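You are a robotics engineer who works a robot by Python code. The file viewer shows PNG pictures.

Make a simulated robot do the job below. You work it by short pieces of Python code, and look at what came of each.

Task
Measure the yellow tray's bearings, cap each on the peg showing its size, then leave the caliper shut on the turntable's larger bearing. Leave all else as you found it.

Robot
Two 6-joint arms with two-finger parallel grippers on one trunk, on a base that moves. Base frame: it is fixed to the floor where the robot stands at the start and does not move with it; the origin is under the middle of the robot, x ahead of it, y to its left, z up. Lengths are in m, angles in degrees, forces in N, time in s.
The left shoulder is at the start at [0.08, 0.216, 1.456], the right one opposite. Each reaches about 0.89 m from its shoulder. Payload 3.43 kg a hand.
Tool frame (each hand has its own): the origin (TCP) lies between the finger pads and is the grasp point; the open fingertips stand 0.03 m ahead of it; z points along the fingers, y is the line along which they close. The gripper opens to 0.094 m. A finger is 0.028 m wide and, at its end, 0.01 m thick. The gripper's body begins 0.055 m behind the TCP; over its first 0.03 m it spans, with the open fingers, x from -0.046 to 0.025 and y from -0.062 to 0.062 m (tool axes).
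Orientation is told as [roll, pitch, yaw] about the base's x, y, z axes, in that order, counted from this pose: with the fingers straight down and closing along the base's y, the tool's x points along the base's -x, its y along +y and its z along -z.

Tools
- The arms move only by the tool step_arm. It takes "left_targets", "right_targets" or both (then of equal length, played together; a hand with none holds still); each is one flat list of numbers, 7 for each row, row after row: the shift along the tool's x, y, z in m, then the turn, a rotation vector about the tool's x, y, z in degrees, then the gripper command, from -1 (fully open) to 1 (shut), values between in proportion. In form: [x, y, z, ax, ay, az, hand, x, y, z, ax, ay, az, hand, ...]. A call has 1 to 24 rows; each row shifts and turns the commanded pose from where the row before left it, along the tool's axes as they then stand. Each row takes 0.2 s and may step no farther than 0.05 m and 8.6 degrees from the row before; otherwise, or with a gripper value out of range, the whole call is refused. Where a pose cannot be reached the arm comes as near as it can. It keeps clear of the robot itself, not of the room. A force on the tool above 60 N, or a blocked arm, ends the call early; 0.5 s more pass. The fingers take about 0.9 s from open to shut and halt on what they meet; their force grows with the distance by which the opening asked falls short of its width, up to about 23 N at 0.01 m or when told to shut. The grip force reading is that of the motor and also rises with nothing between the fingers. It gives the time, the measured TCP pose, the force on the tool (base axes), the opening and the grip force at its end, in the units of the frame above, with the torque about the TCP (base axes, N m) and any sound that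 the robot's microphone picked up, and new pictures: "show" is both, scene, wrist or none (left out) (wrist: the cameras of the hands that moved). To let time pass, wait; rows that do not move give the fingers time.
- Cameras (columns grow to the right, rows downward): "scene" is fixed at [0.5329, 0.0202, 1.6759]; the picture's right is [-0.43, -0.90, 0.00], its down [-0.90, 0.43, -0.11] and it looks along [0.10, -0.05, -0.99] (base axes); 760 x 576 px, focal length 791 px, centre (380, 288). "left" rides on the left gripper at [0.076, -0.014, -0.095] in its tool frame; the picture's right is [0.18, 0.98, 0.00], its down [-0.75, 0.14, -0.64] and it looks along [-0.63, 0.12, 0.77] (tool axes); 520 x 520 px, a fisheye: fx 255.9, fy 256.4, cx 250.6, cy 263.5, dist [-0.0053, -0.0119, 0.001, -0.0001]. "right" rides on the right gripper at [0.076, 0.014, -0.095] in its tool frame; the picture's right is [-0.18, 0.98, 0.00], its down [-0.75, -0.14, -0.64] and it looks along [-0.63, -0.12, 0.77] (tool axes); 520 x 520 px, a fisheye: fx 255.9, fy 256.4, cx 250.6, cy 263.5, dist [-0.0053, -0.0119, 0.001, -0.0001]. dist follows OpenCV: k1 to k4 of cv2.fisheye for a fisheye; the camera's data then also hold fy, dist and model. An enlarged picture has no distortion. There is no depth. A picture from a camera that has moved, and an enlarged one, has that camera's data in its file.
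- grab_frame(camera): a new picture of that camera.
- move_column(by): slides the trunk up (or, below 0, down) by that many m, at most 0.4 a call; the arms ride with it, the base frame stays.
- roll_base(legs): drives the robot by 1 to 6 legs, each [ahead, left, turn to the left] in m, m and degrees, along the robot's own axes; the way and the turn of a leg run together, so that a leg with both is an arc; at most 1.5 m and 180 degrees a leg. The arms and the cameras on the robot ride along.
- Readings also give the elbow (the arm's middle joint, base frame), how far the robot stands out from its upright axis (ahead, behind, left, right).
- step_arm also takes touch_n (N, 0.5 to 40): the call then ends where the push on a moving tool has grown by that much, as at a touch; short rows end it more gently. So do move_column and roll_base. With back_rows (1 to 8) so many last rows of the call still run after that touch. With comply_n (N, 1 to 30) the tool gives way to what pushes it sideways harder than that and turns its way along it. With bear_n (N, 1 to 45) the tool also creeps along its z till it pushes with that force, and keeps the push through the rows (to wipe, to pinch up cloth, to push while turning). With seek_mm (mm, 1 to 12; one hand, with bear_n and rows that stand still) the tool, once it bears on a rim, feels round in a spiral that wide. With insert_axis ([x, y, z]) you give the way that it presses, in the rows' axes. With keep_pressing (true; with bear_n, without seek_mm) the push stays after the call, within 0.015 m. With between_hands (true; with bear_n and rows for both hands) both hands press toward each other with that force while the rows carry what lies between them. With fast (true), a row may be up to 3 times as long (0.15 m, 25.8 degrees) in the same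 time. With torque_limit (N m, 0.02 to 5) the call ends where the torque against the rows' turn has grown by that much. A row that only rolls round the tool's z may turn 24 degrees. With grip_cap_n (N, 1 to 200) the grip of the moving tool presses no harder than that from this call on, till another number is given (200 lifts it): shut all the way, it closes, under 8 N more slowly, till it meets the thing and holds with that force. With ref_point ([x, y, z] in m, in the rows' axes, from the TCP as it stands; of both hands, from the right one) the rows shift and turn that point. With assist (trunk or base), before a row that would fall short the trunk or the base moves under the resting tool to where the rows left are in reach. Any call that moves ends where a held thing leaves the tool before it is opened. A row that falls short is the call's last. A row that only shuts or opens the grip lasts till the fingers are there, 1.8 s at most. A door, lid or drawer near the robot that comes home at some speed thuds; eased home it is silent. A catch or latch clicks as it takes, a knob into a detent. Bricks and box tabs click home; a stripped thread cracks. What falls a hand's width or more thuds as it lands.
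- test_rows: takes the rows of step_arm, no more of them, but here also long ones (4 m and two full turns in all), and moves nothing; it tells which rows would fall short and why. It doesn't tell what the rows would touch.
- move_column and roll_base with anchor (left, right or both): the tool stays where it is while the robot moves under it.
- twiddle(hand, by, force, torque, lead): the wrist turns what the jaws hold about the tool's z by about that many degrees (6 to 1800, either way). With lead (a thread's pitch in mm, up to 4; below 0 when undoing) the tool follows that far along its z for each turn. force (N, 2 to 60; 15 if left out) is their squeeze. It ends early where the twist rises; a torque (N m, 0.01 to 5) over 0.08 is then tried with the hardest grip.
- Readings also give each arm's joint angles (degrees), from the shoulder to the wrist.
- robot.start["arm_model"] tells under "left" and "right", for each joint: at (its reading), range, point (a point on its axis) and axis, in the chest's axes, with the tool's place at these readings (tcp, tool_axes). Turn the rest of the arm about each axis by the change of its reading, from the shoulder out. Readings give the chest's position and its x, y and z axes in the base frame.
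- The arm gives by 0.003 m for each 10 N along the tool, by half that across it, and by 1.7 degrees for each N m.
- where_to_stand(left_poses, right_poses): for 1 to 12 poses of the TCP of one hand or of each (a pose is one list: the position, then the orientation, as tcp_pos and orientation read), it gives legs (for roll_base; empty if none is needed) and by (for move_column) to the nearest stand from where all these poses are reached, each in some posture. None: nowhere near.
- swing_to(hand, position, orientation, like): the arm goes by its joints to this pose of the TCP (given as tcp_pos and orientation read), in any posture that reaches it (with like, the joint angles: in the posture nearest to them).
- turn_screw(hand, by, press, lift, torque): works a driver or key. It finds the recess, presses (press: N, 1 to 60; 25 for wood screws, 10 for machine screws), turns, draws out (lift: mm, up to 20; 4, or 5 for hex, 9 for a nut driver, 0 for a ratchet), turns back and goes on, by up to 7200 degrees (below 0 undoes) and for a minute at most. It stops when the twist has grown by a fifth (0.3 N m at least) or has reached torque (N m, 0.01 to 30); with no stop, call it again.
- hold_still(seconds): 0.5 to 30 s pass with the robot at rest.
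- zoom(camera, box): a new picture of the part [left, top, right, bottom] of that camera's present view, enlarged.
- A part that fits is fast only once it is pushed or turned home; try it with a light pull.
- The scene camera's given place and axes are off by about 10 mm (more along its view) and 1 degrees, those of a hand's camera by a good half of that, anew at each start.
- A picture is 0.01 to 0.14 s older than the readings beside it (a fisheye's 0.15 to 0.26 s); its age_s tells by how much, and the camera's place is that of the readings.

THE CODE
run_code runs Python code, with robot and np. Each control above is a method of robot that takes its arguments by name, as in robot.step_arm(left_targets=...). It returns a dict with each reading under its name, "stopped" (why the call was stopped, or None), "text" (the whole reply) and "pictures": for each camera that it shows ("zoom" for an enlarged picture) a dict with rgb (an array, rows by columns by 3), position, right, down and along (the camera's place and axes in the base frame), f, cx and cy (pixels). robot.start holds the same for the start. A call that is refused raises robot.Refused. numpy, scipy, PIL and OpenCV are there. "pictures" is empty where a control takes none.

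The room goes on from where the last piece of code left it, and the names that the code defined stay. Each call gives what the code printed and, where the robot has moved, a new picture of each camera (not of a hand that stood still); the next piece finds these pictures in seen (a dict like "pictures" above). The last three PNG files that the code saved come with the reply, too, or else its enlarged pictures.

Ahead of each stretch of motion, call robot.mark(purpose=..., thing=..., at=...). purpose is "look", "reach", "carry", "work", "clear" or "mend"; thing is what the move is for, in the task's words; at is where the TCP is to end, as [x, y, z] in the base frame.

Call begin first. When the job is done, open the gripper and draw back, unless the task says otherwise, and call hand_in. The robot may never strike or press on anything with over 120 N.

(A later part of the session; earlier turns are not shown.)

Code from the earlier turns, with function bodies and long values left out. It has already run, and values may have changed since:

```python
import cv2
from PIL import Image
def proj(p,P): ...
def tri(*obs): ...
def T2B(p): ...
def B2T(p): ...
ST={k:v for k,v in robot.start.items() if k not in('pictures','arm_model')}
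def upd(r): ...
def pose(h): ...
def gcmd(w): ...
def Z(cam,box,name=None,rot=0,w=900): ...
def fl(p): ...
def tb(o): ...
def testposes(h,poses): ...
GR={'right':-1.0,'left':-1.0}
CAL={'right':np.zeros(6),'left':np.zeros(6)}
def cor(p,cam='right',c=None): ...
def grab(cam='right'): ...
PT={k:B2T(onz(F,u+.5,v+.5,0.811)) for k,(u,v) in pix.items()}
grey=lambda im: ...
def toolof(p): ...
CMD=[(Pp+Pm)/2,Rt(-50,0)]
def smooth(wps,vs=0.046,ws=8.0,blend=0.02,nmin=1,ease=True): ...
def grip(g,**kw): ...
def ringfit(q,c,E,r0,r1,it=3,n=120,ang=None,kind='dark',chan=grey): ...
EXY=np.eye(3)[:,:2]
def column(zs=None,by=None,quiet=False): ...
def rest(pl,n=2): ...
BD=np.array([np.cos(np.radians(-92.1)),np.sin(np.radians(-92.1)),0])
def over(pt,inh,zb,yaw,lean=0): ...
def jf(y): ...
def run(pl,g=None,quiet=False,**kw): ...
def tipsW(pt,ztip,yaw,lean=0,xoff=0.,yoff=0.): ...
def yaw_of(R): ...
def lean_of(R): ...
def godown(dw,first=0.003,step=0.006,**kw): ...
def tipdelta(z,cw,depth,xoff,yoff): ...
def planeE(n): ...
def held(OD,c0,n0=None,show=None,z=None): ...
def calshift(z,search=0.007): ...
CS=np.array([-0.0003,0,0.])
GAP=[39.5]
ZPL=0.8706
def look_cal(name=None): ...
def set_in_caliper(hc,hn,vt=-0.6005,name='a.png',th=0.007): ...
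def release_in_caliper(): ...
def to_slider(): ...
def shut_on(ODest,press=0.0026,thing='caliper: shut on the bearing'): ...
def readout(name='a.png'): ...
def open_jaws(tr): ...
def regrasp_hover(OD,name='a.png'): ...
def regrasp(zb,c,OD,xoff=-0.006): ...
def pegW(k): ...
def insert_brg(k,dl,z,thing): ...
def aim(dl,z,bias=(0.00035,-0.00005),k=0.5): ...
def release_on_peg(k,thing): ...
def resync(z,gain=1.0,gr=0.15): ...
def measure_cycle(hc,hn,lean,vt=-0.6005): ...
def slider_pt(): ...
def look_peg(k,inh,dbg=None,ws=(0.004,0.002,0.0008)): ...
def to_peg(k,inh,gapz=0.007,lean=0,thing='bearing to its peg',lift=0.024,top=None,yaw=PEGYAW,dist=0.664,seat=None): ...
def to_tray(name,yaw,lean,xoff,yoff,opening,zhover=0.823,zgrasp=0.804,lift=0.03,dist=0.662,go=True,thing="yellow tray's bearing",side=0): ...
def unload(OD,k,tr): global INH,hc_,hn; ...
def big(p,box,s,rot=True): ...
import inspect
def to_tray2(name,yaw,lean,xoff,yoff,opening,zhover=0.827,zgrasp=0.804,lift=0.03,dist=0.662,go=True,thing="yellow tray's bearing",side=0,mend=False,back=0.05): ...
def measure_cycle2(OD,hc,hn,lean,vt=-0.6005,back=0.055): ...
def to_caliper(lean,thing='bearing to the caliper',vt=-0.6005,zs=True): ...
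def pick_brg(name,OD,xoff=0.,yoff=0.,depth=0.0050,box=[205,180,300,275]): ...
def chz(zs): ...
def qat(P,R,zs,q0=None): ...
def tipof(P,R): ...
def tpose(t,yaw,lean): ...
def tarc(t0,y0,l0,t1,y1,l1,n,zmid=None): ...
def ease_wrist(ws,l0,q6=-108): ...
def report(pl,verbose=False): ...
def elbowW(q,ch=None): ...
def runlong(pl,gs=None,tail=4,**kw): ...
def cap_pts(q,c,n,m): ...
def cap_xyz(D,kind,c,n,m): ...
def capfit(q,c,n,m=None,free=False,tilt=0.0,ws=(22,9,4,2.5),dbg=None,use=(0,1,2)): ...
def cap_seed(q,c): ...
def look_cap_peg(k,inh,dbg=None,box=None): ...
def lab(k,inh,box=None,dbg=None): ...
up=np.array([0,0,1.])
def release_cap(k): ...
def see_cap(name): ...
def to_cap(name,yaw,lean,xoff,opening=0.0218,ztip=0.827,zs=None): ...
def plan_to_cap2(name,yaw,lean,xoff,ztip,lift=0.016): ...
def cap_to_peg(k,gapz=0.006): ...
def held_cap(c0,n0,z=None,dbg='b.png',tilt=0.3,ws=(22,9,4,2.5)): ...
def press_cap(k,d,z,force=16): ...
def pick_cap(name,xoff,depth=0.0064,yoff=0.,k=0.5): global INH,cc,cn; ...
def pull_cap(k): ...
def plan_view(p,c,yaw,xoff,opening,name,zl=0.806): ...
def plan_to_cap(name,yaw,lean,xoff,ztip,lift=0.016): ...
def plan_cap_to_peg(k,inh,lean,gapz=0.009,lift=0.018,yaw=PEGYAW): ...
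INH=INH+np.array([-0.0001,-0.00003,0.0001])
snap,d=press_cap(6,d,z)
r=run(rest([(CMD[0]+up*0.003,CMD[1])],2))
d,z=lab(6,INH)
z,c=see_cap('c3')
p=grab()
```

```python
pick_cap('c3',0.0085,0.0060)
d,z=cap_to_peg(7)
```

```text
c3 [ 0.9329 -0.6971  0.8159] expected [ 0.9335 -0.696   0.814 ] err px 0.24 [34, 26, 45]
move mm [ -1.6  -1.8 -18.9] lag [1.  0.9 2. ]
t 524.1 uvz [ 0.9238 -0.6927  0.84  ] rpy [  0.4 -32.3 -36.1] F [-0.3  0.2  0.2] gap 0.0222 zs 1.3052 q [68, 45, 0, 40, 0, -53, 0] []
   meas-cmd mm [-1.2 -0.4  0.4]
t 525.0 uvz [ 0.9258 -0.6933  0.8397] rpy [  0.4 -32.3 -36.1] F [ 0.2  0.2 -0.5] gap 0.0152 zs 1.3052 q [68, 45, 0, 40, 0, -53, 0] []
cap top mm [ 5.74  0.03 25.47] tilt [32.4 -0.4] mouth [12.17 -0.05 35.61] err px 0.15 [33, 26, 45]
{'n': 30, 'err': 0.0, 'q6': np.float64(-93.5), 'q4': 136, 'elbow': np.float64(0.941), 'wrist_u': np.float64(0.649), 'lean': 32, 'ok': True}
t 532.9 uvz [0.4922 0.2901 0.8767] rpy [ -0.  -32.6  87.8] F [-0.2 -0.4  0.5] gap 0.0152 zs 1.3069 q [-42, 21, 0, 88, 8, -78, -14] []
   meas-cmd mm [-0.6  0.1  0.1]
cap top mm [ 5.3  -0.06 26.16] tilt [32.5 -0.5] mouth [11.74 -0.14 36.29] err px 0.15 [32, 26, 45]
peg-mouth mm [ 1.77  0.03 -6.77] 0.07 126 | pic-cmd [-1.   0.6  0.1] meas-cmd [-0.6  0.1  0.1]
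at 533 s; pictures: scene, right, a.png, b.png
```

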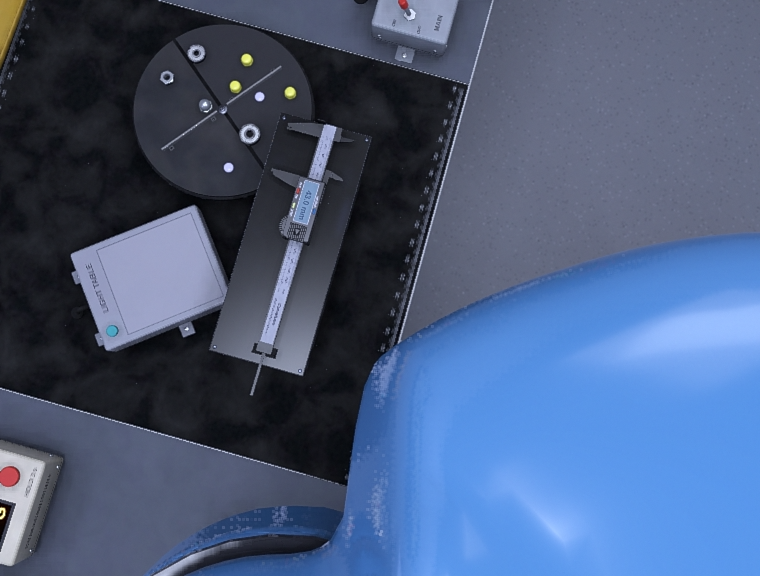

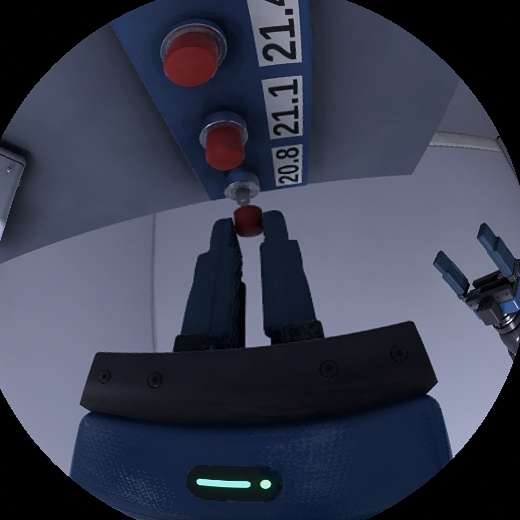

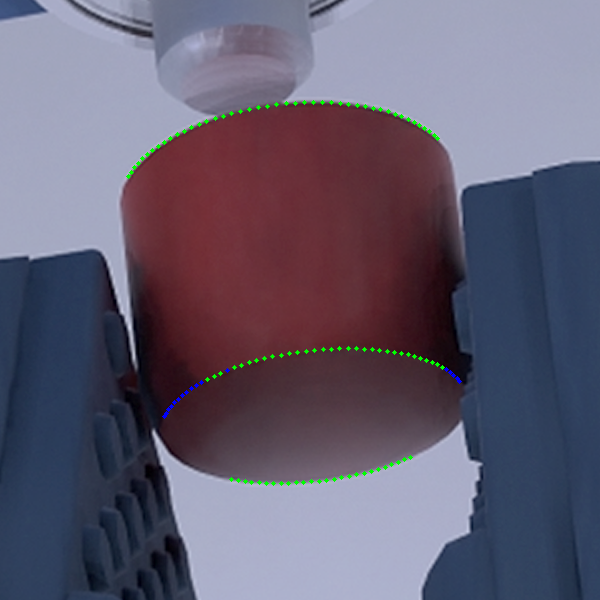

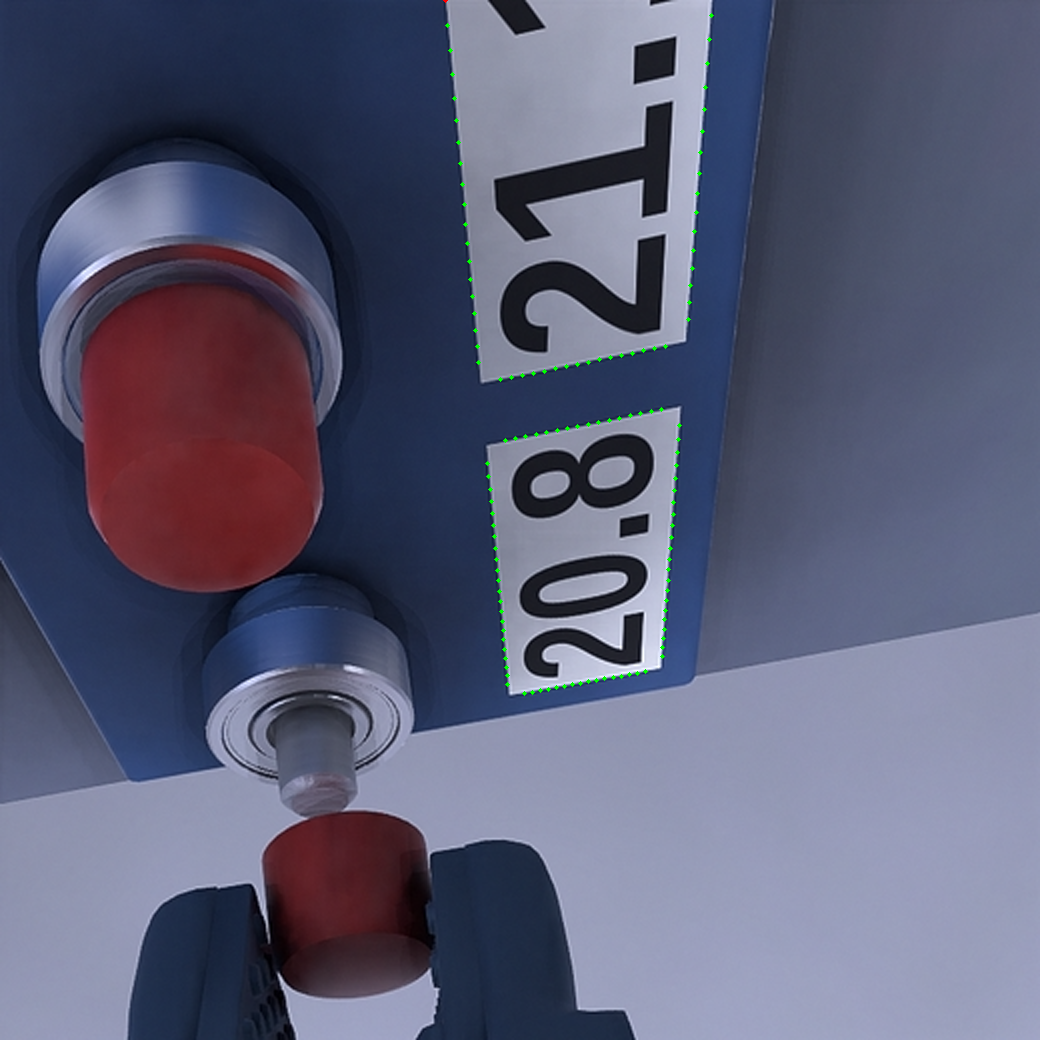

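```python
INH=np.array([0.01195,-0.0001,0.03595])
d,z=lab(7,INH)
exec(inspect.getsource(press_cap).replace("d[2]-0.0072-0.008","d[2]-0.0072-0.0105"))
snap,d=press_cap(7,d,z)
if snap:
    Fz=ST['right_wrist_force'][2]; h=0.0045 if Fz<3 else (Fz+4.0)/1450
    robot.mark(purpose='work',thing='red cap: light pull',at=fl(pose('right')[0]+np.array([0,0,0.001])))
    r=run(rest([(CMD[0]+up*h*0.55,CMD[1]),(CMD[0]+up*h,CMD[1])],2))
    d,z=lab(7,INH); Z('right',[207,175,294,262],'a.png',w=600)
```

```text
peg-mouth mm [ 1.71 -0.33 -6.6 ] 0.06 124 | pic-cmd [-1.   0.6  0.1] meas-cmd [-0.6  0.1  0.1]
press mm [  1.4   0.1 -24.3]
t 535.5 uvz [0.4949 0.2893 0.8643] rpy [  0.  -33.   87.7] F [0.8 0.2 2.7] gap 0.0152 zs 1.3055 q [-41, 21, 0, 86, 8, -75, -14] ['heard: snap', "stopped in row 9 (right hand): the force on the tool changed by as much as was asked; the commanded pose now lies on the row's line, as far along as the tool got"]
   meas-cmd mm [ 0.7 -0.8  0. ]
peg-mouth mm [-0.12 -0.15  7.08] 0.06 134 | pic-cmd [-0.8  0.5 -1.2] meas-cmd [ 0.7 -0.8  0. ]
snap True
t 536.4 uvz [0.492  0.2903 0.8645] rpy [ -0.2 -32.2  87.7] F [ 0.8 -0.2 -5. ] gap 0.0152 zs 1.3057 q [-42, 21, 0, 86, 8, -76, -14] []
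   meas-cmd mm [-2.2  0.2 -4.3]
peg-mouth mm [-0.2  -0.06  7.08] 0.05 133 | pic-cmd [-1.7  0.5 -5.7] meas-cmd [-2.2  0.2 -4.3]
at 536 s; pictures: scene, right, a.png
```

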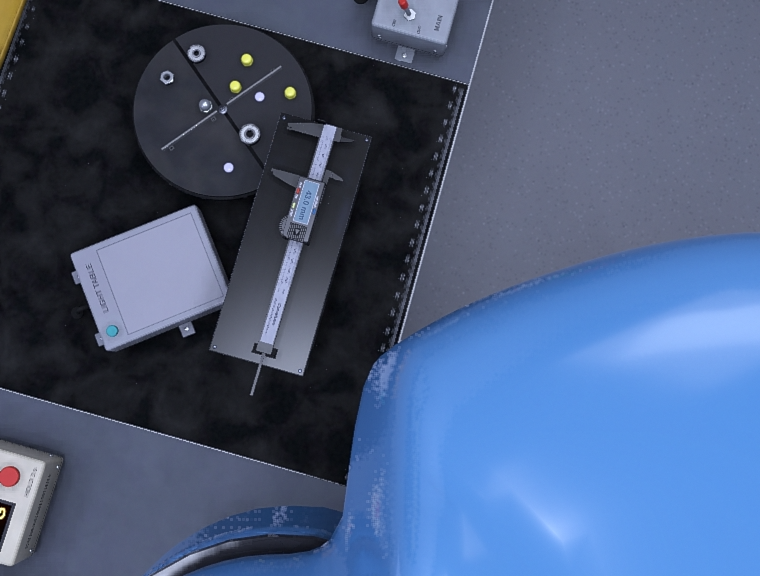

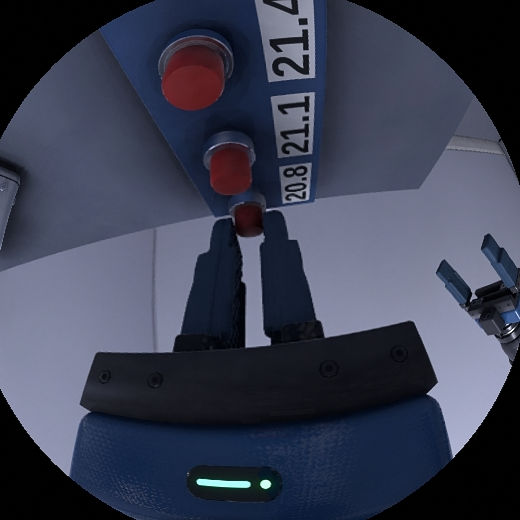

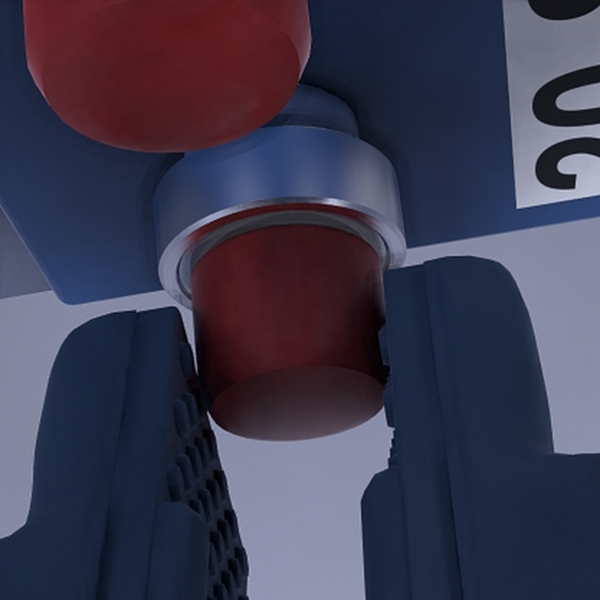

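```python
za=Z('scene',[120,10,380,207],'a.png',w=1100)
zb=Z('scene',[218,108,285,159],'b.png',w=800)
zc=Z('scene',[150,35,230,96],'c.png',w=800)
print({k:v for k,v in PT.items() if k[0] not in 'bc'}, CS, GAP, ZPL, BD)
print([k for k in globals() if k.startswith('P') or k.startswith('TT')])
```

```text
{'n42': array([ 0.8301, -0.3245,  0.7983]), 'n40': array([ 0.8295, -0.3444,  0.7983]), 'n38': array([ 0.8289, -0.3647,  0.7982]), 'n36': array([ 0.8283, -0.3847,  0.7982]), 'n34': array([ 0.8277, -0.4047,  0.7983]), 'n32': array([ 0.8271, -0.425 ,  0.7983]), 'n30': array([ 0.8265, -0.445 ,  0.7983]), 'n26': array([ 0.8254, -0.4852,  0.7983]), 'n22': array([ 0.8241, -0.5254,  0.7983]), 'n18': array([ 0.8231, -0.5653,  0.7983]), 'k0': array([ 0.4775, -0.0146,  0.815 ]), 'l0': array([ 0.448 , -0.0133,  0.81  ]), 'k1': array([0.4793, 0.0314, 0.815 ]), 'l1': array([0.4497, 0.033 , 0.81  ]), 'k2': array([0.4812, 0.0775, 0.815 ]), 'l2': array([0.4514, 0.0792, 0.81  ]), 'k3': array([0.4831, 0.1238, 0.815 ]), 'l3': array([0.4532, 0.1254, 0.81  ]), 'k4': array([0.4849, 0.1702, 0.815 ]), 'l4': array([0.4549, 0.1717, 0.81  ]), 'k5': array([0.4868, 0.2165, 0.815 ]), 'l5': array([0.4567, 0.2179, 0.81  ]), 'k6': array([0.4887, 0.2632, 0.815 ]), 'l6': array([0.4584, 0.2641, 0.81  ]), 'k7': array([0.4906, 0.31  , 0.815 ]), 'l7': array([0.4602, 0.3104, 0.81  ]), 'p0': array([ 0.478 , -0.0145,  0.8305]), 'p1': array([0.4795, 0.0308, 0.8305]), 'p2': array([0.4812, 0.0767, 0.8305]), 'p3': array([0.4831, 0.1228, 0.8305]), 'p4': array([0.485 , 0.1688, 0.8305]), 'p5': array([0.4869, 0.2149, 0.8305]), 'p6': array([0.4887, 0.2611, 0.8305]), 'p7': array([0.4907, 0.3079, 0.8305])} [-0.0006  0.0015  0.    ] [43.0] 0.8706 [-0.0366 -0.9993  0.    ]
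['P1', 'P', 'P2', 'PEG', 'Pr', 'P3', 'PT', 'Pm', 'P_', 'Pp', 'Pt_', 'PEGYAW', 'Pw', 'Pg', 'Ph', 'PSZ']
at 536 s; pictures: a.png, b.png, c.png
```

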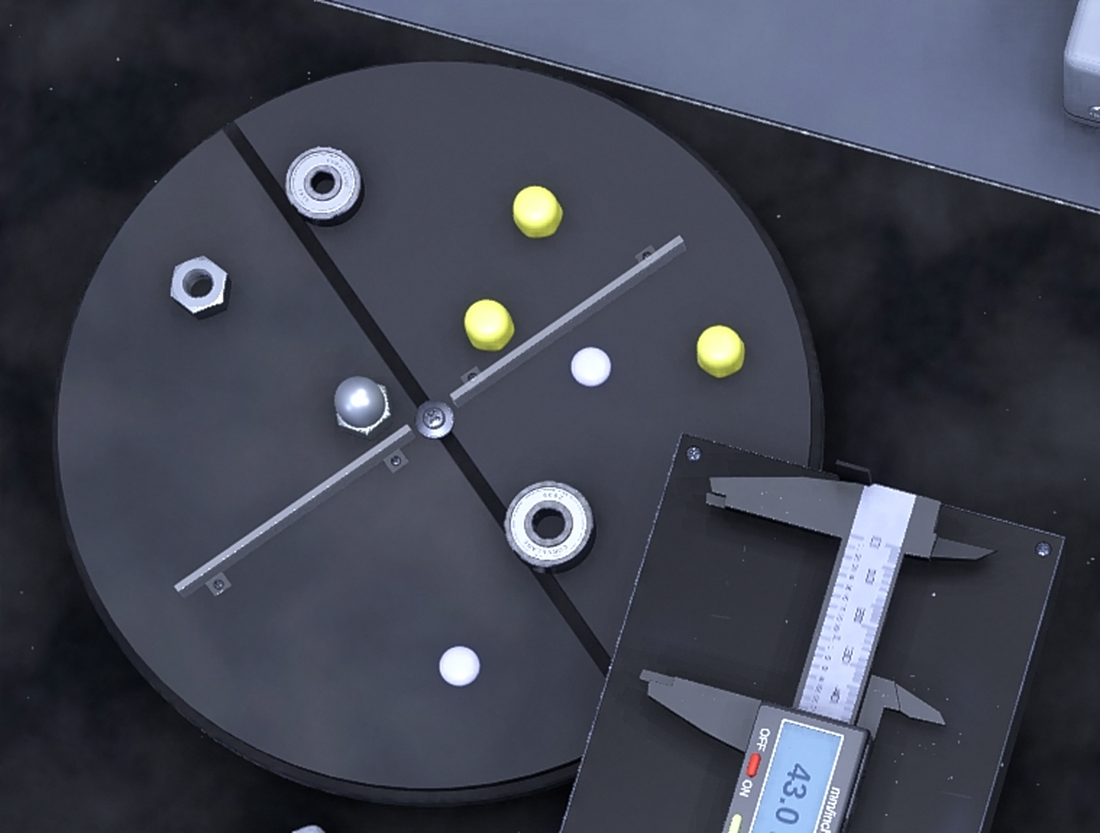

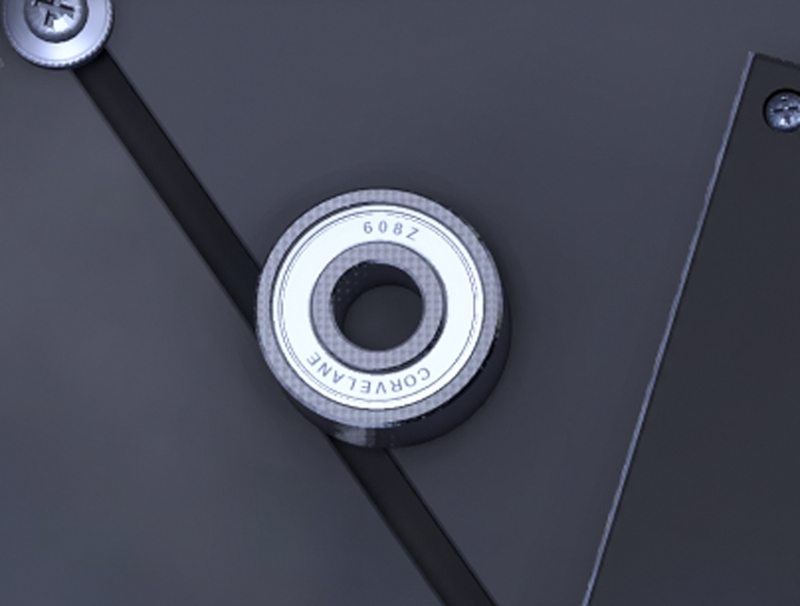

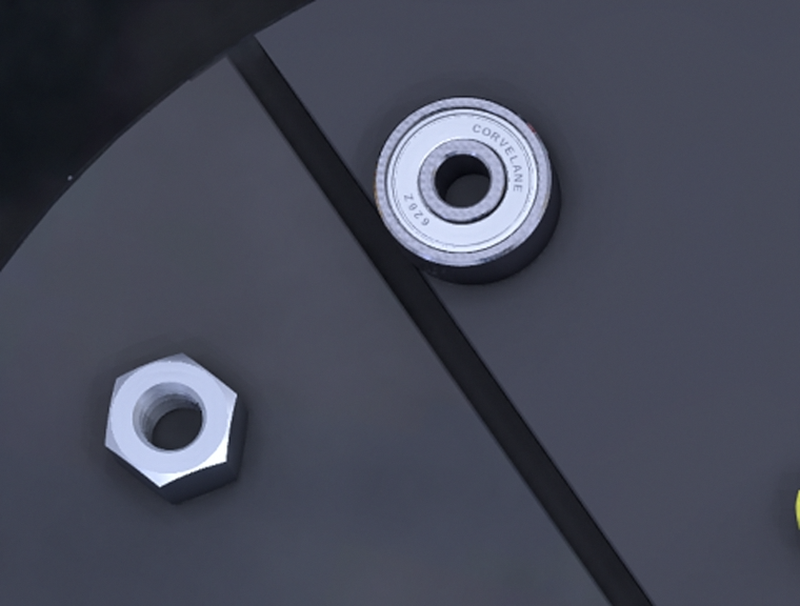

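```python
release_cap(7)
PT['tb']=np.array([0.540,-0.616,0.835])
Pg,Rg=over(PT['tb'],[0.004,0,0.03],0.830,-3,0)
robot.mark(purpose='reach',thing="turntable's larger bearing",at=fl(Pg))
z0=pose('right')[0][2]-CMD[0][2]; column(zs=1.435); upd(robot.hold_still(seconds=0.5)); p=grab(); resync(p,0.7)
Z('right',[190,5,330,145],'a.png',w=800)
t0=tipof(*CMD); y0=yaw_of(CMD[1]); l0=lean_of(CMD[1])
Ph,Rh=over(PT['tb'],[0.004,0,0.03],0.862,-3,0); th=tipof(Ph,Rh); tn=th+[0.006,0.006,0.045]; tg=np.array([0.555,0.035,0.925])
ws=[[tg,62,l0*0.55]]+tarc(tg,62,l0*0.55,tn,-3,0,8,zmid=0.912)
pl=smooth(ease_wrist(ws,l0),blend=0.015,ws=8.3)+[tpose(th+[0.002,0.001,0.024],-3,0),tpose(th+[0,0,0.008],-3,0),(Ph,Rh)]
o=report(pl,True); print(testposes('right',pl[-24:]))
```

```text
t 538.2 uvz [0.4924 0.2903 0.8641] rpy [ -0.3 -32.4  87.9] F [-0.7  0.1 -0.9] gap 0.0223 zs 1.3058 q [-42, 21, 0, 86, 8, -75, -14] []
t 540.3 uvz [0.4922 0.2909 0.9915] rpy [ -0.3 -32.4  87.9] F [0.3 0.3 0.6] gap 0.0223 zs 1.4348 q [-42, 21, 0, 86, 8, -75, -14] []
   meas-cmd mm [-1.   0.7 -3.4]
[0.5   0.28  0.963] 85 32 [-40  17   0  91   7 -77 -13] elbow [ 0.39 -0.14  1.1 ]
[0.51  0.236 0.956] 81 30 [-38  12   0  98   6 -80 -10] elbow [ 0.39 -0.17  1.09]
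[0.52  0.191 0.949] 77 29 [-36   6   0 104   5 -82  -8] elbow [ 0.38 -0.21  1.08]
[0.53  0.147 0.942] 72 27 [-33   1   0 110   4 -84  -7] elbow [ 0.37 -0.24  1.07]
[0.54  0.103 0.935] 68 26 [-30  -4   0 114   3 -85  -6] elbow [ 0.36 -0.27  1.07]
[0.55  0.058 0.929] 64 24 [-26  -9   0 118   3 -85  -6] elbow [ 0.34 -0.29  1.07]
[0.572 0.021 0.924] 60 23 [-19 -11   0 120   3 -86  -8] elbow [ 0.33 -0.3   1.07]
[ 0.607 -0.008  0.923] 56 22 [-12 -10   0 119   5 -88 -12] elbow [ 0.33 -0.29  1.07]
[ 0.639 -0.04   0.922] 52 20 [ -4  -8   0 118   6 -90 -15] elbow [ 0.34 -0.29  1.07]
[ 0.666 -0.077  0.921] 48 19 [  3  -7   0 117   6 -92 -19] elbow [ 0.34 -0.28  1.07]
[ 0.69  -0.115  0.92 ] 44 17 [ 10  -6   0 116   7 -94 -22] elbow [ 0.35 -0.28  1.07]
[ 0.707 -0.158  0.919] 41 16 [ 18  -5   0 115   7 -96 -25] elbow [ 0.36 -0.28  1.07]
[ 0.721 -0.201  0.918] 37 15 [ 25  -4   0 114   7 -97 -28] elbow [ 0.37 -0.28  1.07]
[ 0.727 -0.246  0.917] 33 13 [ 31  -3   0 113   7 -99 -31] elbow [ 0.37 -0.28  1.07]
[ 0.731 -0.291  0.916] 29 12 [  38   -1    0  111    7 -100  -33] elbow [ 0.38 -0.28  1.07]
[ 0.725 -0.336  0.915] 25 10 [  45    0    0  110    7 -102  -36] elbow [ 0.38 -0.29  1.07]
[ 0.719 -0.381  0.914] 21 9 [  51    1    0  109    6 -103  -39] elbow [ 0.39 -0.29  1.07]
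[ 0.702 -0.424  0.913] 17 8 [  58    1    0  108    5 -104  -42] elbow [ 0.39 -0.3   1.07]
[ 0.685 -0.466  0.912] 14 6 [  64    3    0  107    5 -105  -44] elbow [ 0.4  -0.31  1.07]
[ 0.66  -0.503  0.912] 10 5 [  70    3    0  106    4 -106  -47] elbow [ 0.4  -0.31  1.08]
[ 0.633 -0.54   0.912] 6 3 [  76    4    0  105    3 -107  -50] elbow [ 0.4  -0.32  1.08]
[ 0.599 -0.57   0.91 ] 2 2 [  82    5    0  104    2 -108  -52] elbow [ 0.39 -0.33  1.08]
[ 0.564 -0.599  0.908] -1 1 [  89    5    0  103    0 -108  -55] elbow [ 0.39 -0.34  1.08]
[ 0.55  -0.61   0.907] -3 0 [  91    6    0  102    0 -108  -56] elbow [ 0.39 -0.34  1.08]
[ 0.546 -0.615  0.886] -3 0 [  92    6    0   99    0 -104  -57] elbow [ 0.39 -0.34  1.08]
[ 0.544 -0.616  0.87 ] -3 0 [  92    5    0   96    0 -102  -57] elbow [ 0.39 -0.34  1.08]
[ 0.544 -0.616  0.862] -3 0 [  92    5    0   95    0 -100  -57] elbow [ 0.39 -0.34  1.08]
{'n': 27, 'err': 0.0, 'q6': np.float64(-108.1), 'q4': 120, 'elbow': np.float64(1.071), 'wrist_u': np.float64(0.689), 'lean': 32, 'ok': True}
every row is in reach
at 541 s; pictures: scene, right, left, a.png
```

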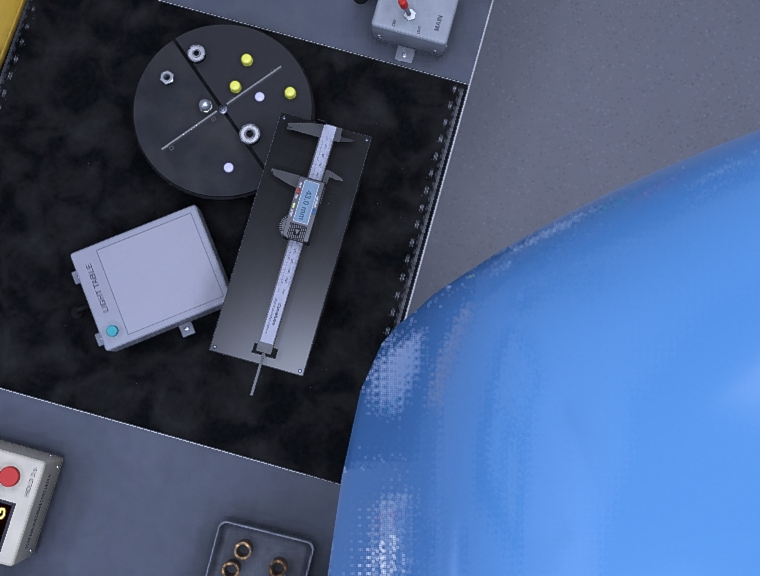

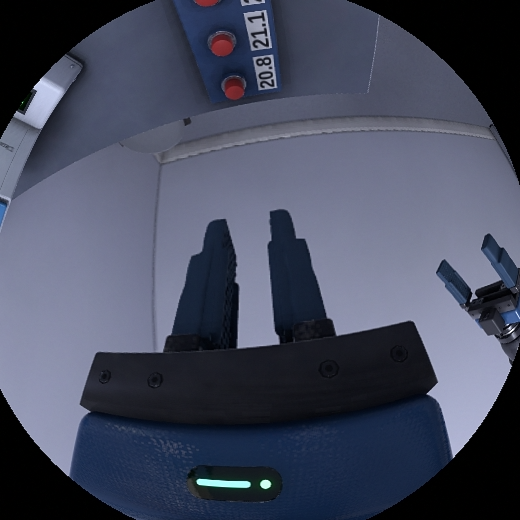

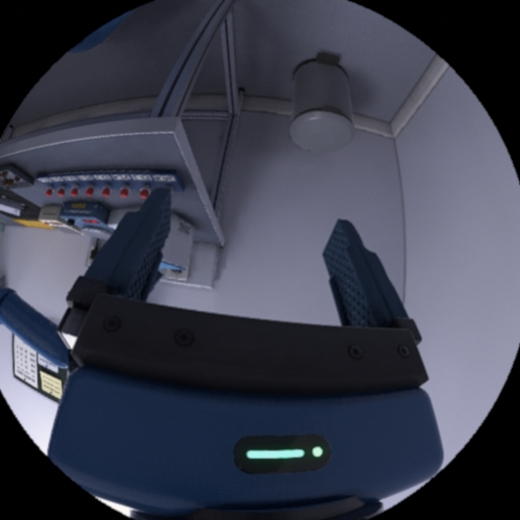

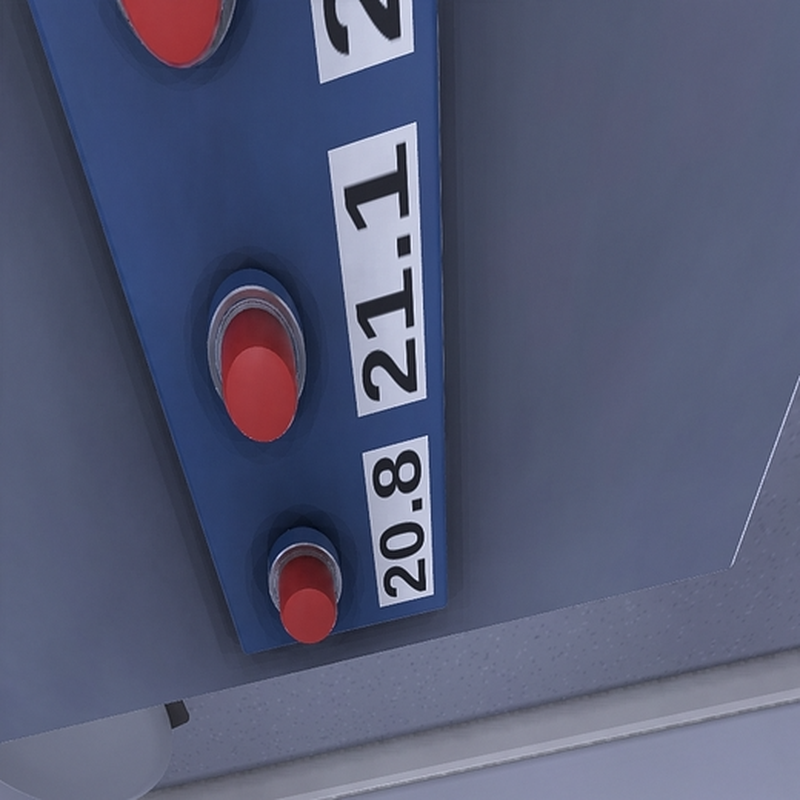

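```python
r=runlong(rest(pl),[GR['right']]*4+[gcmd(0.029)]*(len(pl)-2),tail=5)
p=grab(); pc=proj(cor(p),T2B(PT['tb']))
zz=robot.zoom(camera='right',box=[pc[0]-43,pc[1]-43,pc[0]+43,pc[1]+43])['pictures']['zoom']
Image.fromarray(zz['rgb']).resize((900,900),Image.BICUBIC).save('a.png')
plan_view(p,PT['tb'],-3,0.004,0.029,'b.png',zl=0.832)
```

```text
t 547.1 uvz [ 0.5424 -0.6169  0.8919] rpy [ 0.3 -0.5 -2.9] F [1.  0.4 0.1] gap 0.029 zs 1.4348 q [93, 5, 0, 95, 0, -100, -58] []
   meas-cmd mm [-1.6 -0.7 -0.1]
at 547 s; pictures: scene, right, a.png, b.png
```

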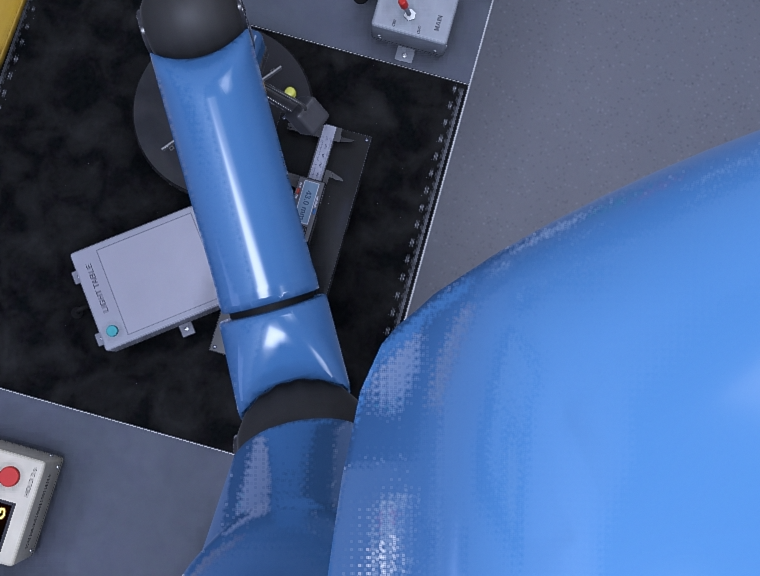

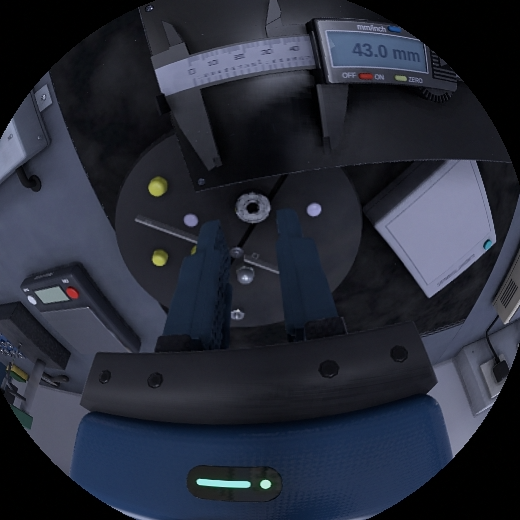

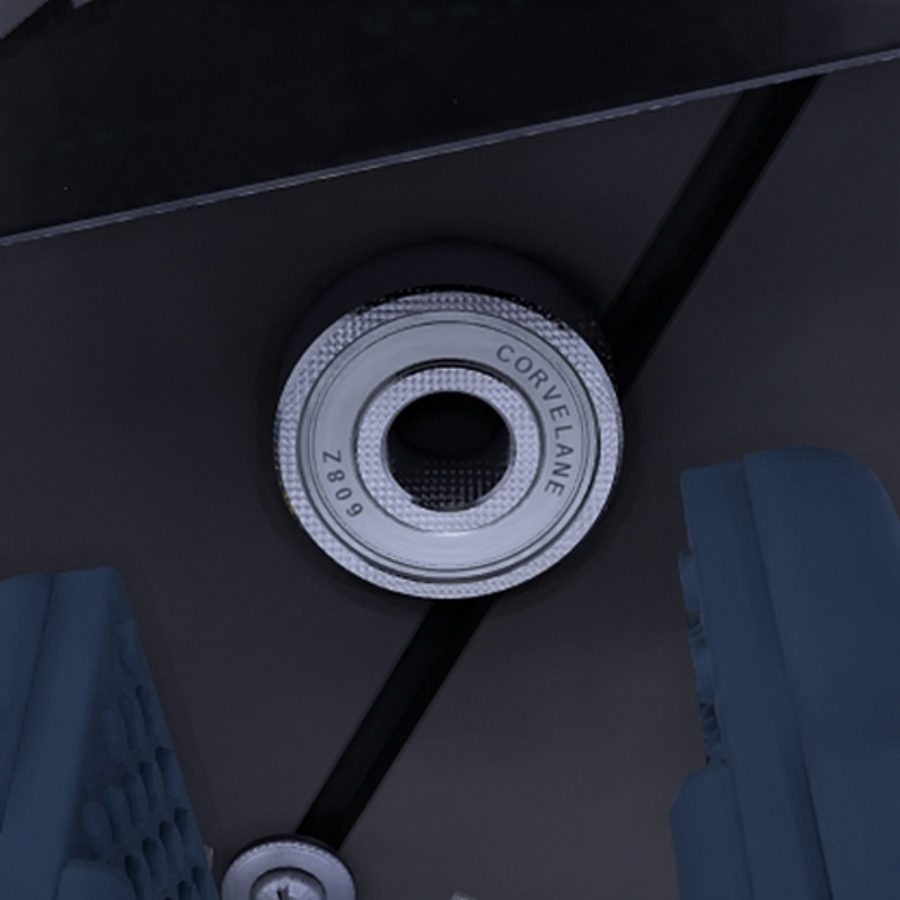

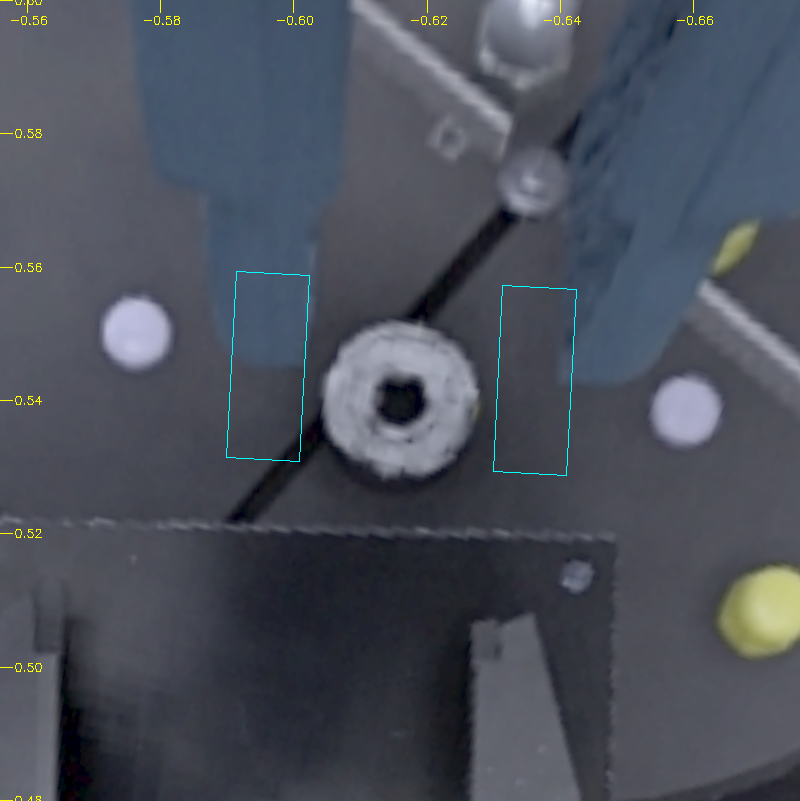

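```python
q=cor(zz); c=T2B([0.540,-0.616,0.838])
c,r0,e0=ringfit(q,c,EXY,0.0095,0.0125,kind='fall'); print('outer',B2T(c),r0,e0)
for nm,(a,b,kd) in dict(bore=(0.003,0.005,'rise'),inner=(0.0052,0.0070,'dark'),groove=(0.0088,0.0101,'dark')).items():
    c2,r2,e2=ringfit(q,c,EXY,a,b,kind=kd); print(nm,B2T(c2),round(r2*1000,3),round(e2*1000,3))
v=q['position']-c; a0=np.degrees(np.arctan2(v[1],v[0]))
rr=np.arange(0.0085,0.0125,0.00005)
for da in (90,-90,180):
    D=np.array([[np.cos(np.radians(a0+da+t)),np.sin(np.radians(a0+da+t)),0] for t in np.arange(-8,8.1,1)])
    uv=(proj(q,c+D[:,None]*rr[None,:,None])-0.5).astype(np.float32); I=grey(cv2.remap(q['rgb'].astype(np.float32),uv[...,0],uv[...,1],cv2.INTER_LINEAR)).mean(0)
    print(da,[(round(r_*1000,1),int(i)) for r_,i in zip(rr[::2],I[::2])][6:36])
print(CAL.keys())
try:
    qs=cor(zb,'scene'); cs,rs,es=ringfit(qs,c,EXY,0.0085,0.0135,kind='fall',it=5); print('scene',B2T(cs),rs,es)
    print(tb(tri((qs,*proj(qs,cs)),(q,*proj(q,c)))))
except Exception as ex: print(ex)
```

```text
outer [ 0.5371 -0.6154  0.838 ] 0.01067702598559048 4.394054621705869e-05
bore [ 0.5371 -0.6153  0.838 ] 4.11 0.14
inner [ 0.537  -0.6153  0.838 ] 5.905 0.055
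groove [ 0.537  -0.6154  0.838 ] 9.397 0.018
90 [(np.float64(9.1), 125), (np.float64(9.2), 109), (np.float64(9.3), 80), (np.float64(9.4), 74), (np.float64(9.5), 89), (np.float64(9.6), 127), (np.float64(9.7), 156), (np.float64(9.8), 158), (np.float64(9.9), 150), (np.float64(10.0), 141), (np.float64(10.1), 135), (np.float64(10.2), 139), (np.float64(10.3), 147), (np.float64(10.4), 149), (np.float64(10.5), 142), (np.float64(10.6), 107), (np.float64(10.7), 62), (np.float64(10.8), 44), (np.float64(10.9), 41), (np.float64(11.0), 27), (np.float64(11.1), 21), (np.float64(11.2), 21), (np.float64(11.3), 22), (np.float64(11.4), 22), (np.float64(11.5), 22), (np.float64(11.6), 23), (np.float64(11.7), 23), (np.float64(11.8), 24), (np.float64(11.9), 24), (np.float64(12.0), 25)]
-90 [(np.float64(9.1), 150), (np.float64(9.2), 124), (np.float64(9.3), 81), (np.float64(9.4), 49), (np.float64(9.5), 63), (np.float64(9.6), 137), (np.float64(9.7), 172), (np.float64(9.8), 169), (np.float64(9.9), 165), (np.float64(10.0), 166), (np.float64(10.1), 165), (np.float64(10.2), 164), (np.float64(10.3), 165), (np.float64(10.4), 168), (np.float64(10.5), 165), (np.float64(10.6), 138), (np.float64(10.7), 86), (np.float64(10.8), 80), (np.float64(10.9), 69), (np.float64(11.0), 34), (np.float64(11.1), 16), (np.float64(11.2), 18), (np.float64(11.3), 19), (np.float64(11.4), 19), (np.float64(11.5), 20), (np.float64(11.6), 20), (np.float64(11.7), 20), (np.float64(11.8), 20), (np.float64(11.9), 21), (np.float64(12.0), 23)]
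180 [(np.float64(9.1), 119), (np.float64(9.2), 79), (np.float64(9.3), 60), (np.float64(9.4), 62), (np.float64(9.5), 74), (np.float64(9.6), 111), (np.float64(9.7), 147), (np.float64(9.8), 166), (np.float64(9.9), 169), (np.float64(10.0), 165), (np.float64(10.1), 158), (np.float64(10.2), 153), (np.float64(10.3), 152), (np.float64(10.4), 161), (np.float64(10.5), 174), (np.float64(10.6), 145), (np.float64(10.7), 83), (np.float64(10.8), 18), (np.float64(10.9), 2), (np.float64(11.0), 2), (np.float64(11.1), 3), (np.float64(11.2), 2), (np.float64(11.3), 2), (np.float64(11.4), 2), (np.float64(11.5), 2), (np.float64(11.6), 2), (np.float64(11.7), 2), (np.float64(11.8), 2), (np.float64(11.9), 2), (np.float64(12.0), 2)]
dict_keys(['right', 'left'])
'scene'
at 547 s; pictures: none, as the robot has not moved
```

```python
c=q['position']+(c-q['position'])*(11/10.97); print(B2T(c))
e=0.5*(toolof(zz)[0]+pose('right')[0])-CMD[0]
resync(zz,0.4); dw=tipdelta(zz,c,0.0044,0.004,0)+0.3*np.clip(e,-0.003,0.003); print('move mm',(B2T(dw)*1000).round(1),(B2T(e)*1000).round(1))
r=godown(dw,touch_n=4); assert not r['stopped']
r=grip(1); upd(robot.hold_still(seconds=0.5))
hc_,hn=held(21.9,[0.004,0,0.0256],show='b.png',z=robot.zoom(camera='right',box=[205,185,300,280])['pictures']['zoom'])
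```

```text
[ 0.5373 -0.6154  0.8376]
move mm [ -1.4   1.5 -27.8] [-1.9 -1.  -0.6]
t 548.8 uvz [ 0.5424 -0.6139  0.8629] rpy [ 0.3 -0.5 -3. ] F [-0.5  0.3 -0.4] gap 0.029 zs 1.4348 q [93, 5, 0, 91, 0, -95, -58] []
   meas-cmd mm [ 0.5  1.2 -1.1]
t 549.6 uvz [ 0.5424 -0.6139  0.8628] rpy [ 0.3 -0.5 -3. ] F [-0.6  0.3  0. ] gap 0.0212 zs 1.4348 q [93, 5, 0, 91, 0, -95, -58] []
held mm [ 4.33 -0.04 24.76] tilt deg [ 0.6 -0. ] err 0.02 | with expected tilt [ 4.41 -0.06 24.65] [ 0.1 -0. ] 0.048
at 550 s; pictures: scene, right, b.png
```

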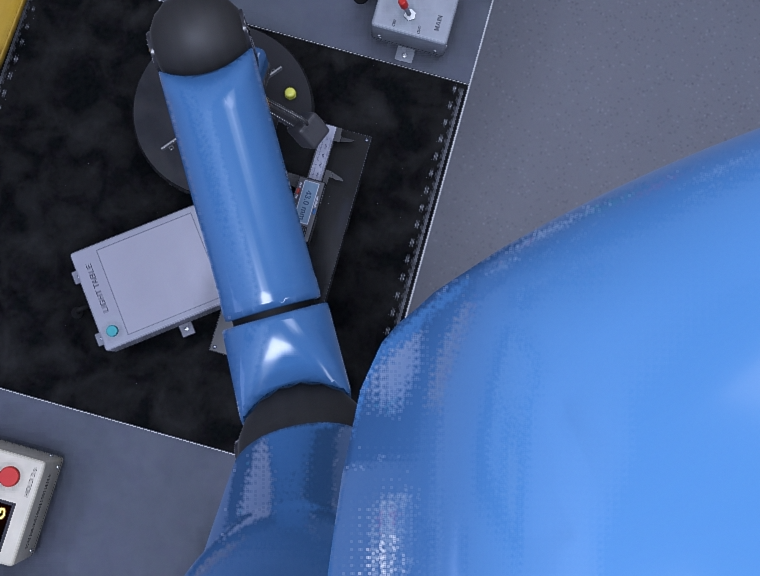

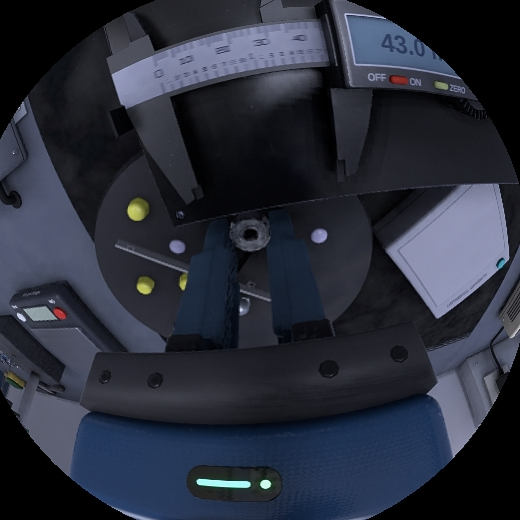

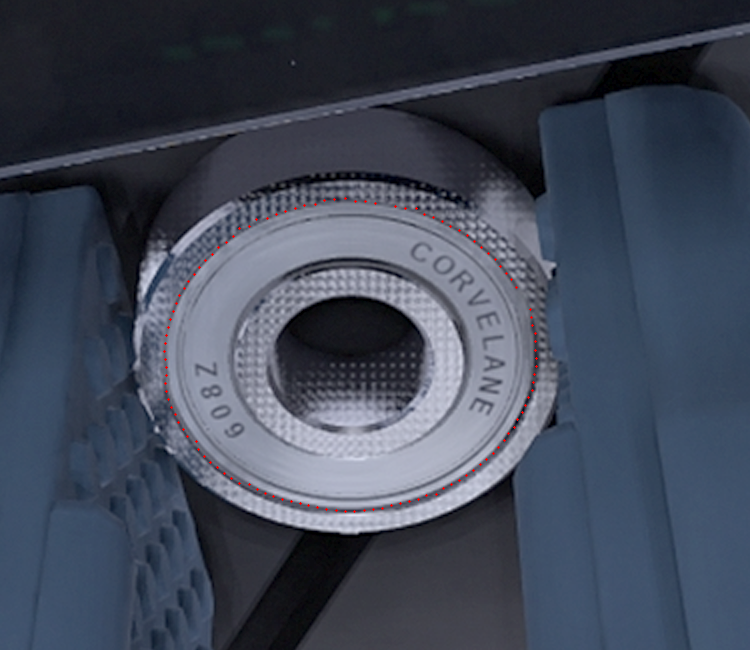

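```python
resync(grab(),0.5)
UT=0.4880; vt=-0.6005; tgt=np.array([UT,vt,0])+CS
robot.mark(purpose='carry',thing="turntable's larger bearing into the caliper",at=fl(tipsW(tgt,0.873,-92)[0]))
t0=tipof(*CMD); keep=list(CMD)
a=[(CMD[0]+up*h,CMD[1]) for h in (0.008,0.026,0.048)]
CMD[0]=a[-1][0]
mid=smooth([tpose(np.array([t0[0]-0.004,t0[1]+0.003,0.900]),-25,0),tpose(tgt+[0.018,0.003,0.901],-72,0),tpose(tgt+[0.004,0.001,0.895],-92,0)],blend=0.012,ws=8.3)
CMD[0],CMD[1]=keep
pl=a+mid+[tipsW(tgt,0.890,-92)]
o=report(pl,True); assert o['ok']
r=run(rest(pl)); assert not r['stopped']
hc_,hn=held(21.9,hc_,n0=hn,z=robot.zoom(camera='right',box=[205,185,300,280])['pictures']['zoom'])
z,s,m=look_cal('a.png')
```

```text
[ 0.543 -0.614  0.841] -3 0 [ 92   5   0  92   0 -96 -57] elbow [ 0.38 -0.34  1.08]
[ 0.543 -0.614  0.859] -3 0 [  92    5    0   95    0 -100  -57] elbow [ 0.38 -0.34  1.08]
[ 0.543 -0.614  0.881] -3 0 [  92    5    0   98    0 -104  -57] elbow [ 0.39 -0.34  1.08]
[ 0.542 -0.614  0.885] -8 0 [  92    5    0   99    0 -104  -53] elbow [ 0.39 -0.34  1.08]
[ 0.54  -0.613  0.892] -16 0 [  92    5    0  101    0 -106  -45] elbow [ 0.38 -0.34  1.08]
[ 0.539 -0.611  0.899] -24 0 [  92    5    0  102    0 -107  -37] elbow [ 0.38 -0.34  1.08]
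[ 0.534 -0.609  0.9  ] -32 0 [  93    4    0  103    0 -107  -29] elbow [ 0.38 -0.33  1.08]
[ 0.528 -0.606  0.9  ] -40 0 [  94    4    0  104    0 -107  -21] elbow [ 0.38 -0.33  1.08]
[ 0.522 -0.604  0.9  ] -48 0 [  94    3    0  105    0 -108  -14] elbow [ 0.38 -0.33  1.07]
[ 0.516 -0.601  0.901] -56 0 [  95    2    0  106    0 -108   -6] elbow [ 0.37 -0.32  1.07]
[ 0.511 -0.598  0.901] -64 0 [  95    1    0  107    0 -108    1] elbow [ 0.37 -0.32  1.07]
[ 0.505 -0.596  0.901] -73 0 [  96    1    0  107    0 -108    8] elbow [ 0.37 -0.31  1.07]
[ 0.499 -0.597  0.898] -81 0 [  97    0    0  107    0 -108   16] elbow [ 0.37 -0.31  1.07]
[ 0.494 -0.598  0.896] -89 0 [  98    0    0  107    0 -107   23] elbow [ 0.37 -0.31  1.07]
[ 0.491 -0.598  0.895] -92 0 [  98    0    0  107    0 -107   26] elbow [ 0.36 -0.31  1.07]
[ 0.487 -0.599  0.89 ] -92 0 [  99   -1    0  107    0 -106   25] elbow [ 0.36 -0.31  1.07]
{'n': 16, 'err': 0.0, 'q6': np.float64(-108.0), 'q4': 107, 'elbow': np.float64(1.072), 'wrist_u': 0, 'lean': 0, 'ok': True}
t 553.8 uvz [ 0.4889 -0.6015  0.922 ] rpy [  0.2   0.1 -91.9] F [ 0.5 -0.5  0.4] gap 0.0212 zs 1.4348 q [99, 0, 0, 107, 0, -106, 25] []
   meas-cmd mm [ 1.4 -2.4  2. ]
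held mm [ 4.09 -0.07 25.16] tilt deg [ 0.1 -0.1] err 0.017 | with expected tilt [ 4.63 -0.   24.34] [ 0.6 -0. ] 0.016
caliper shift mm [0.8 0.4 0. ] 0.9 pic-cmd [ 0.8 -0.5  1.1]
at 554 s; pictures: scene, right, a.png
```

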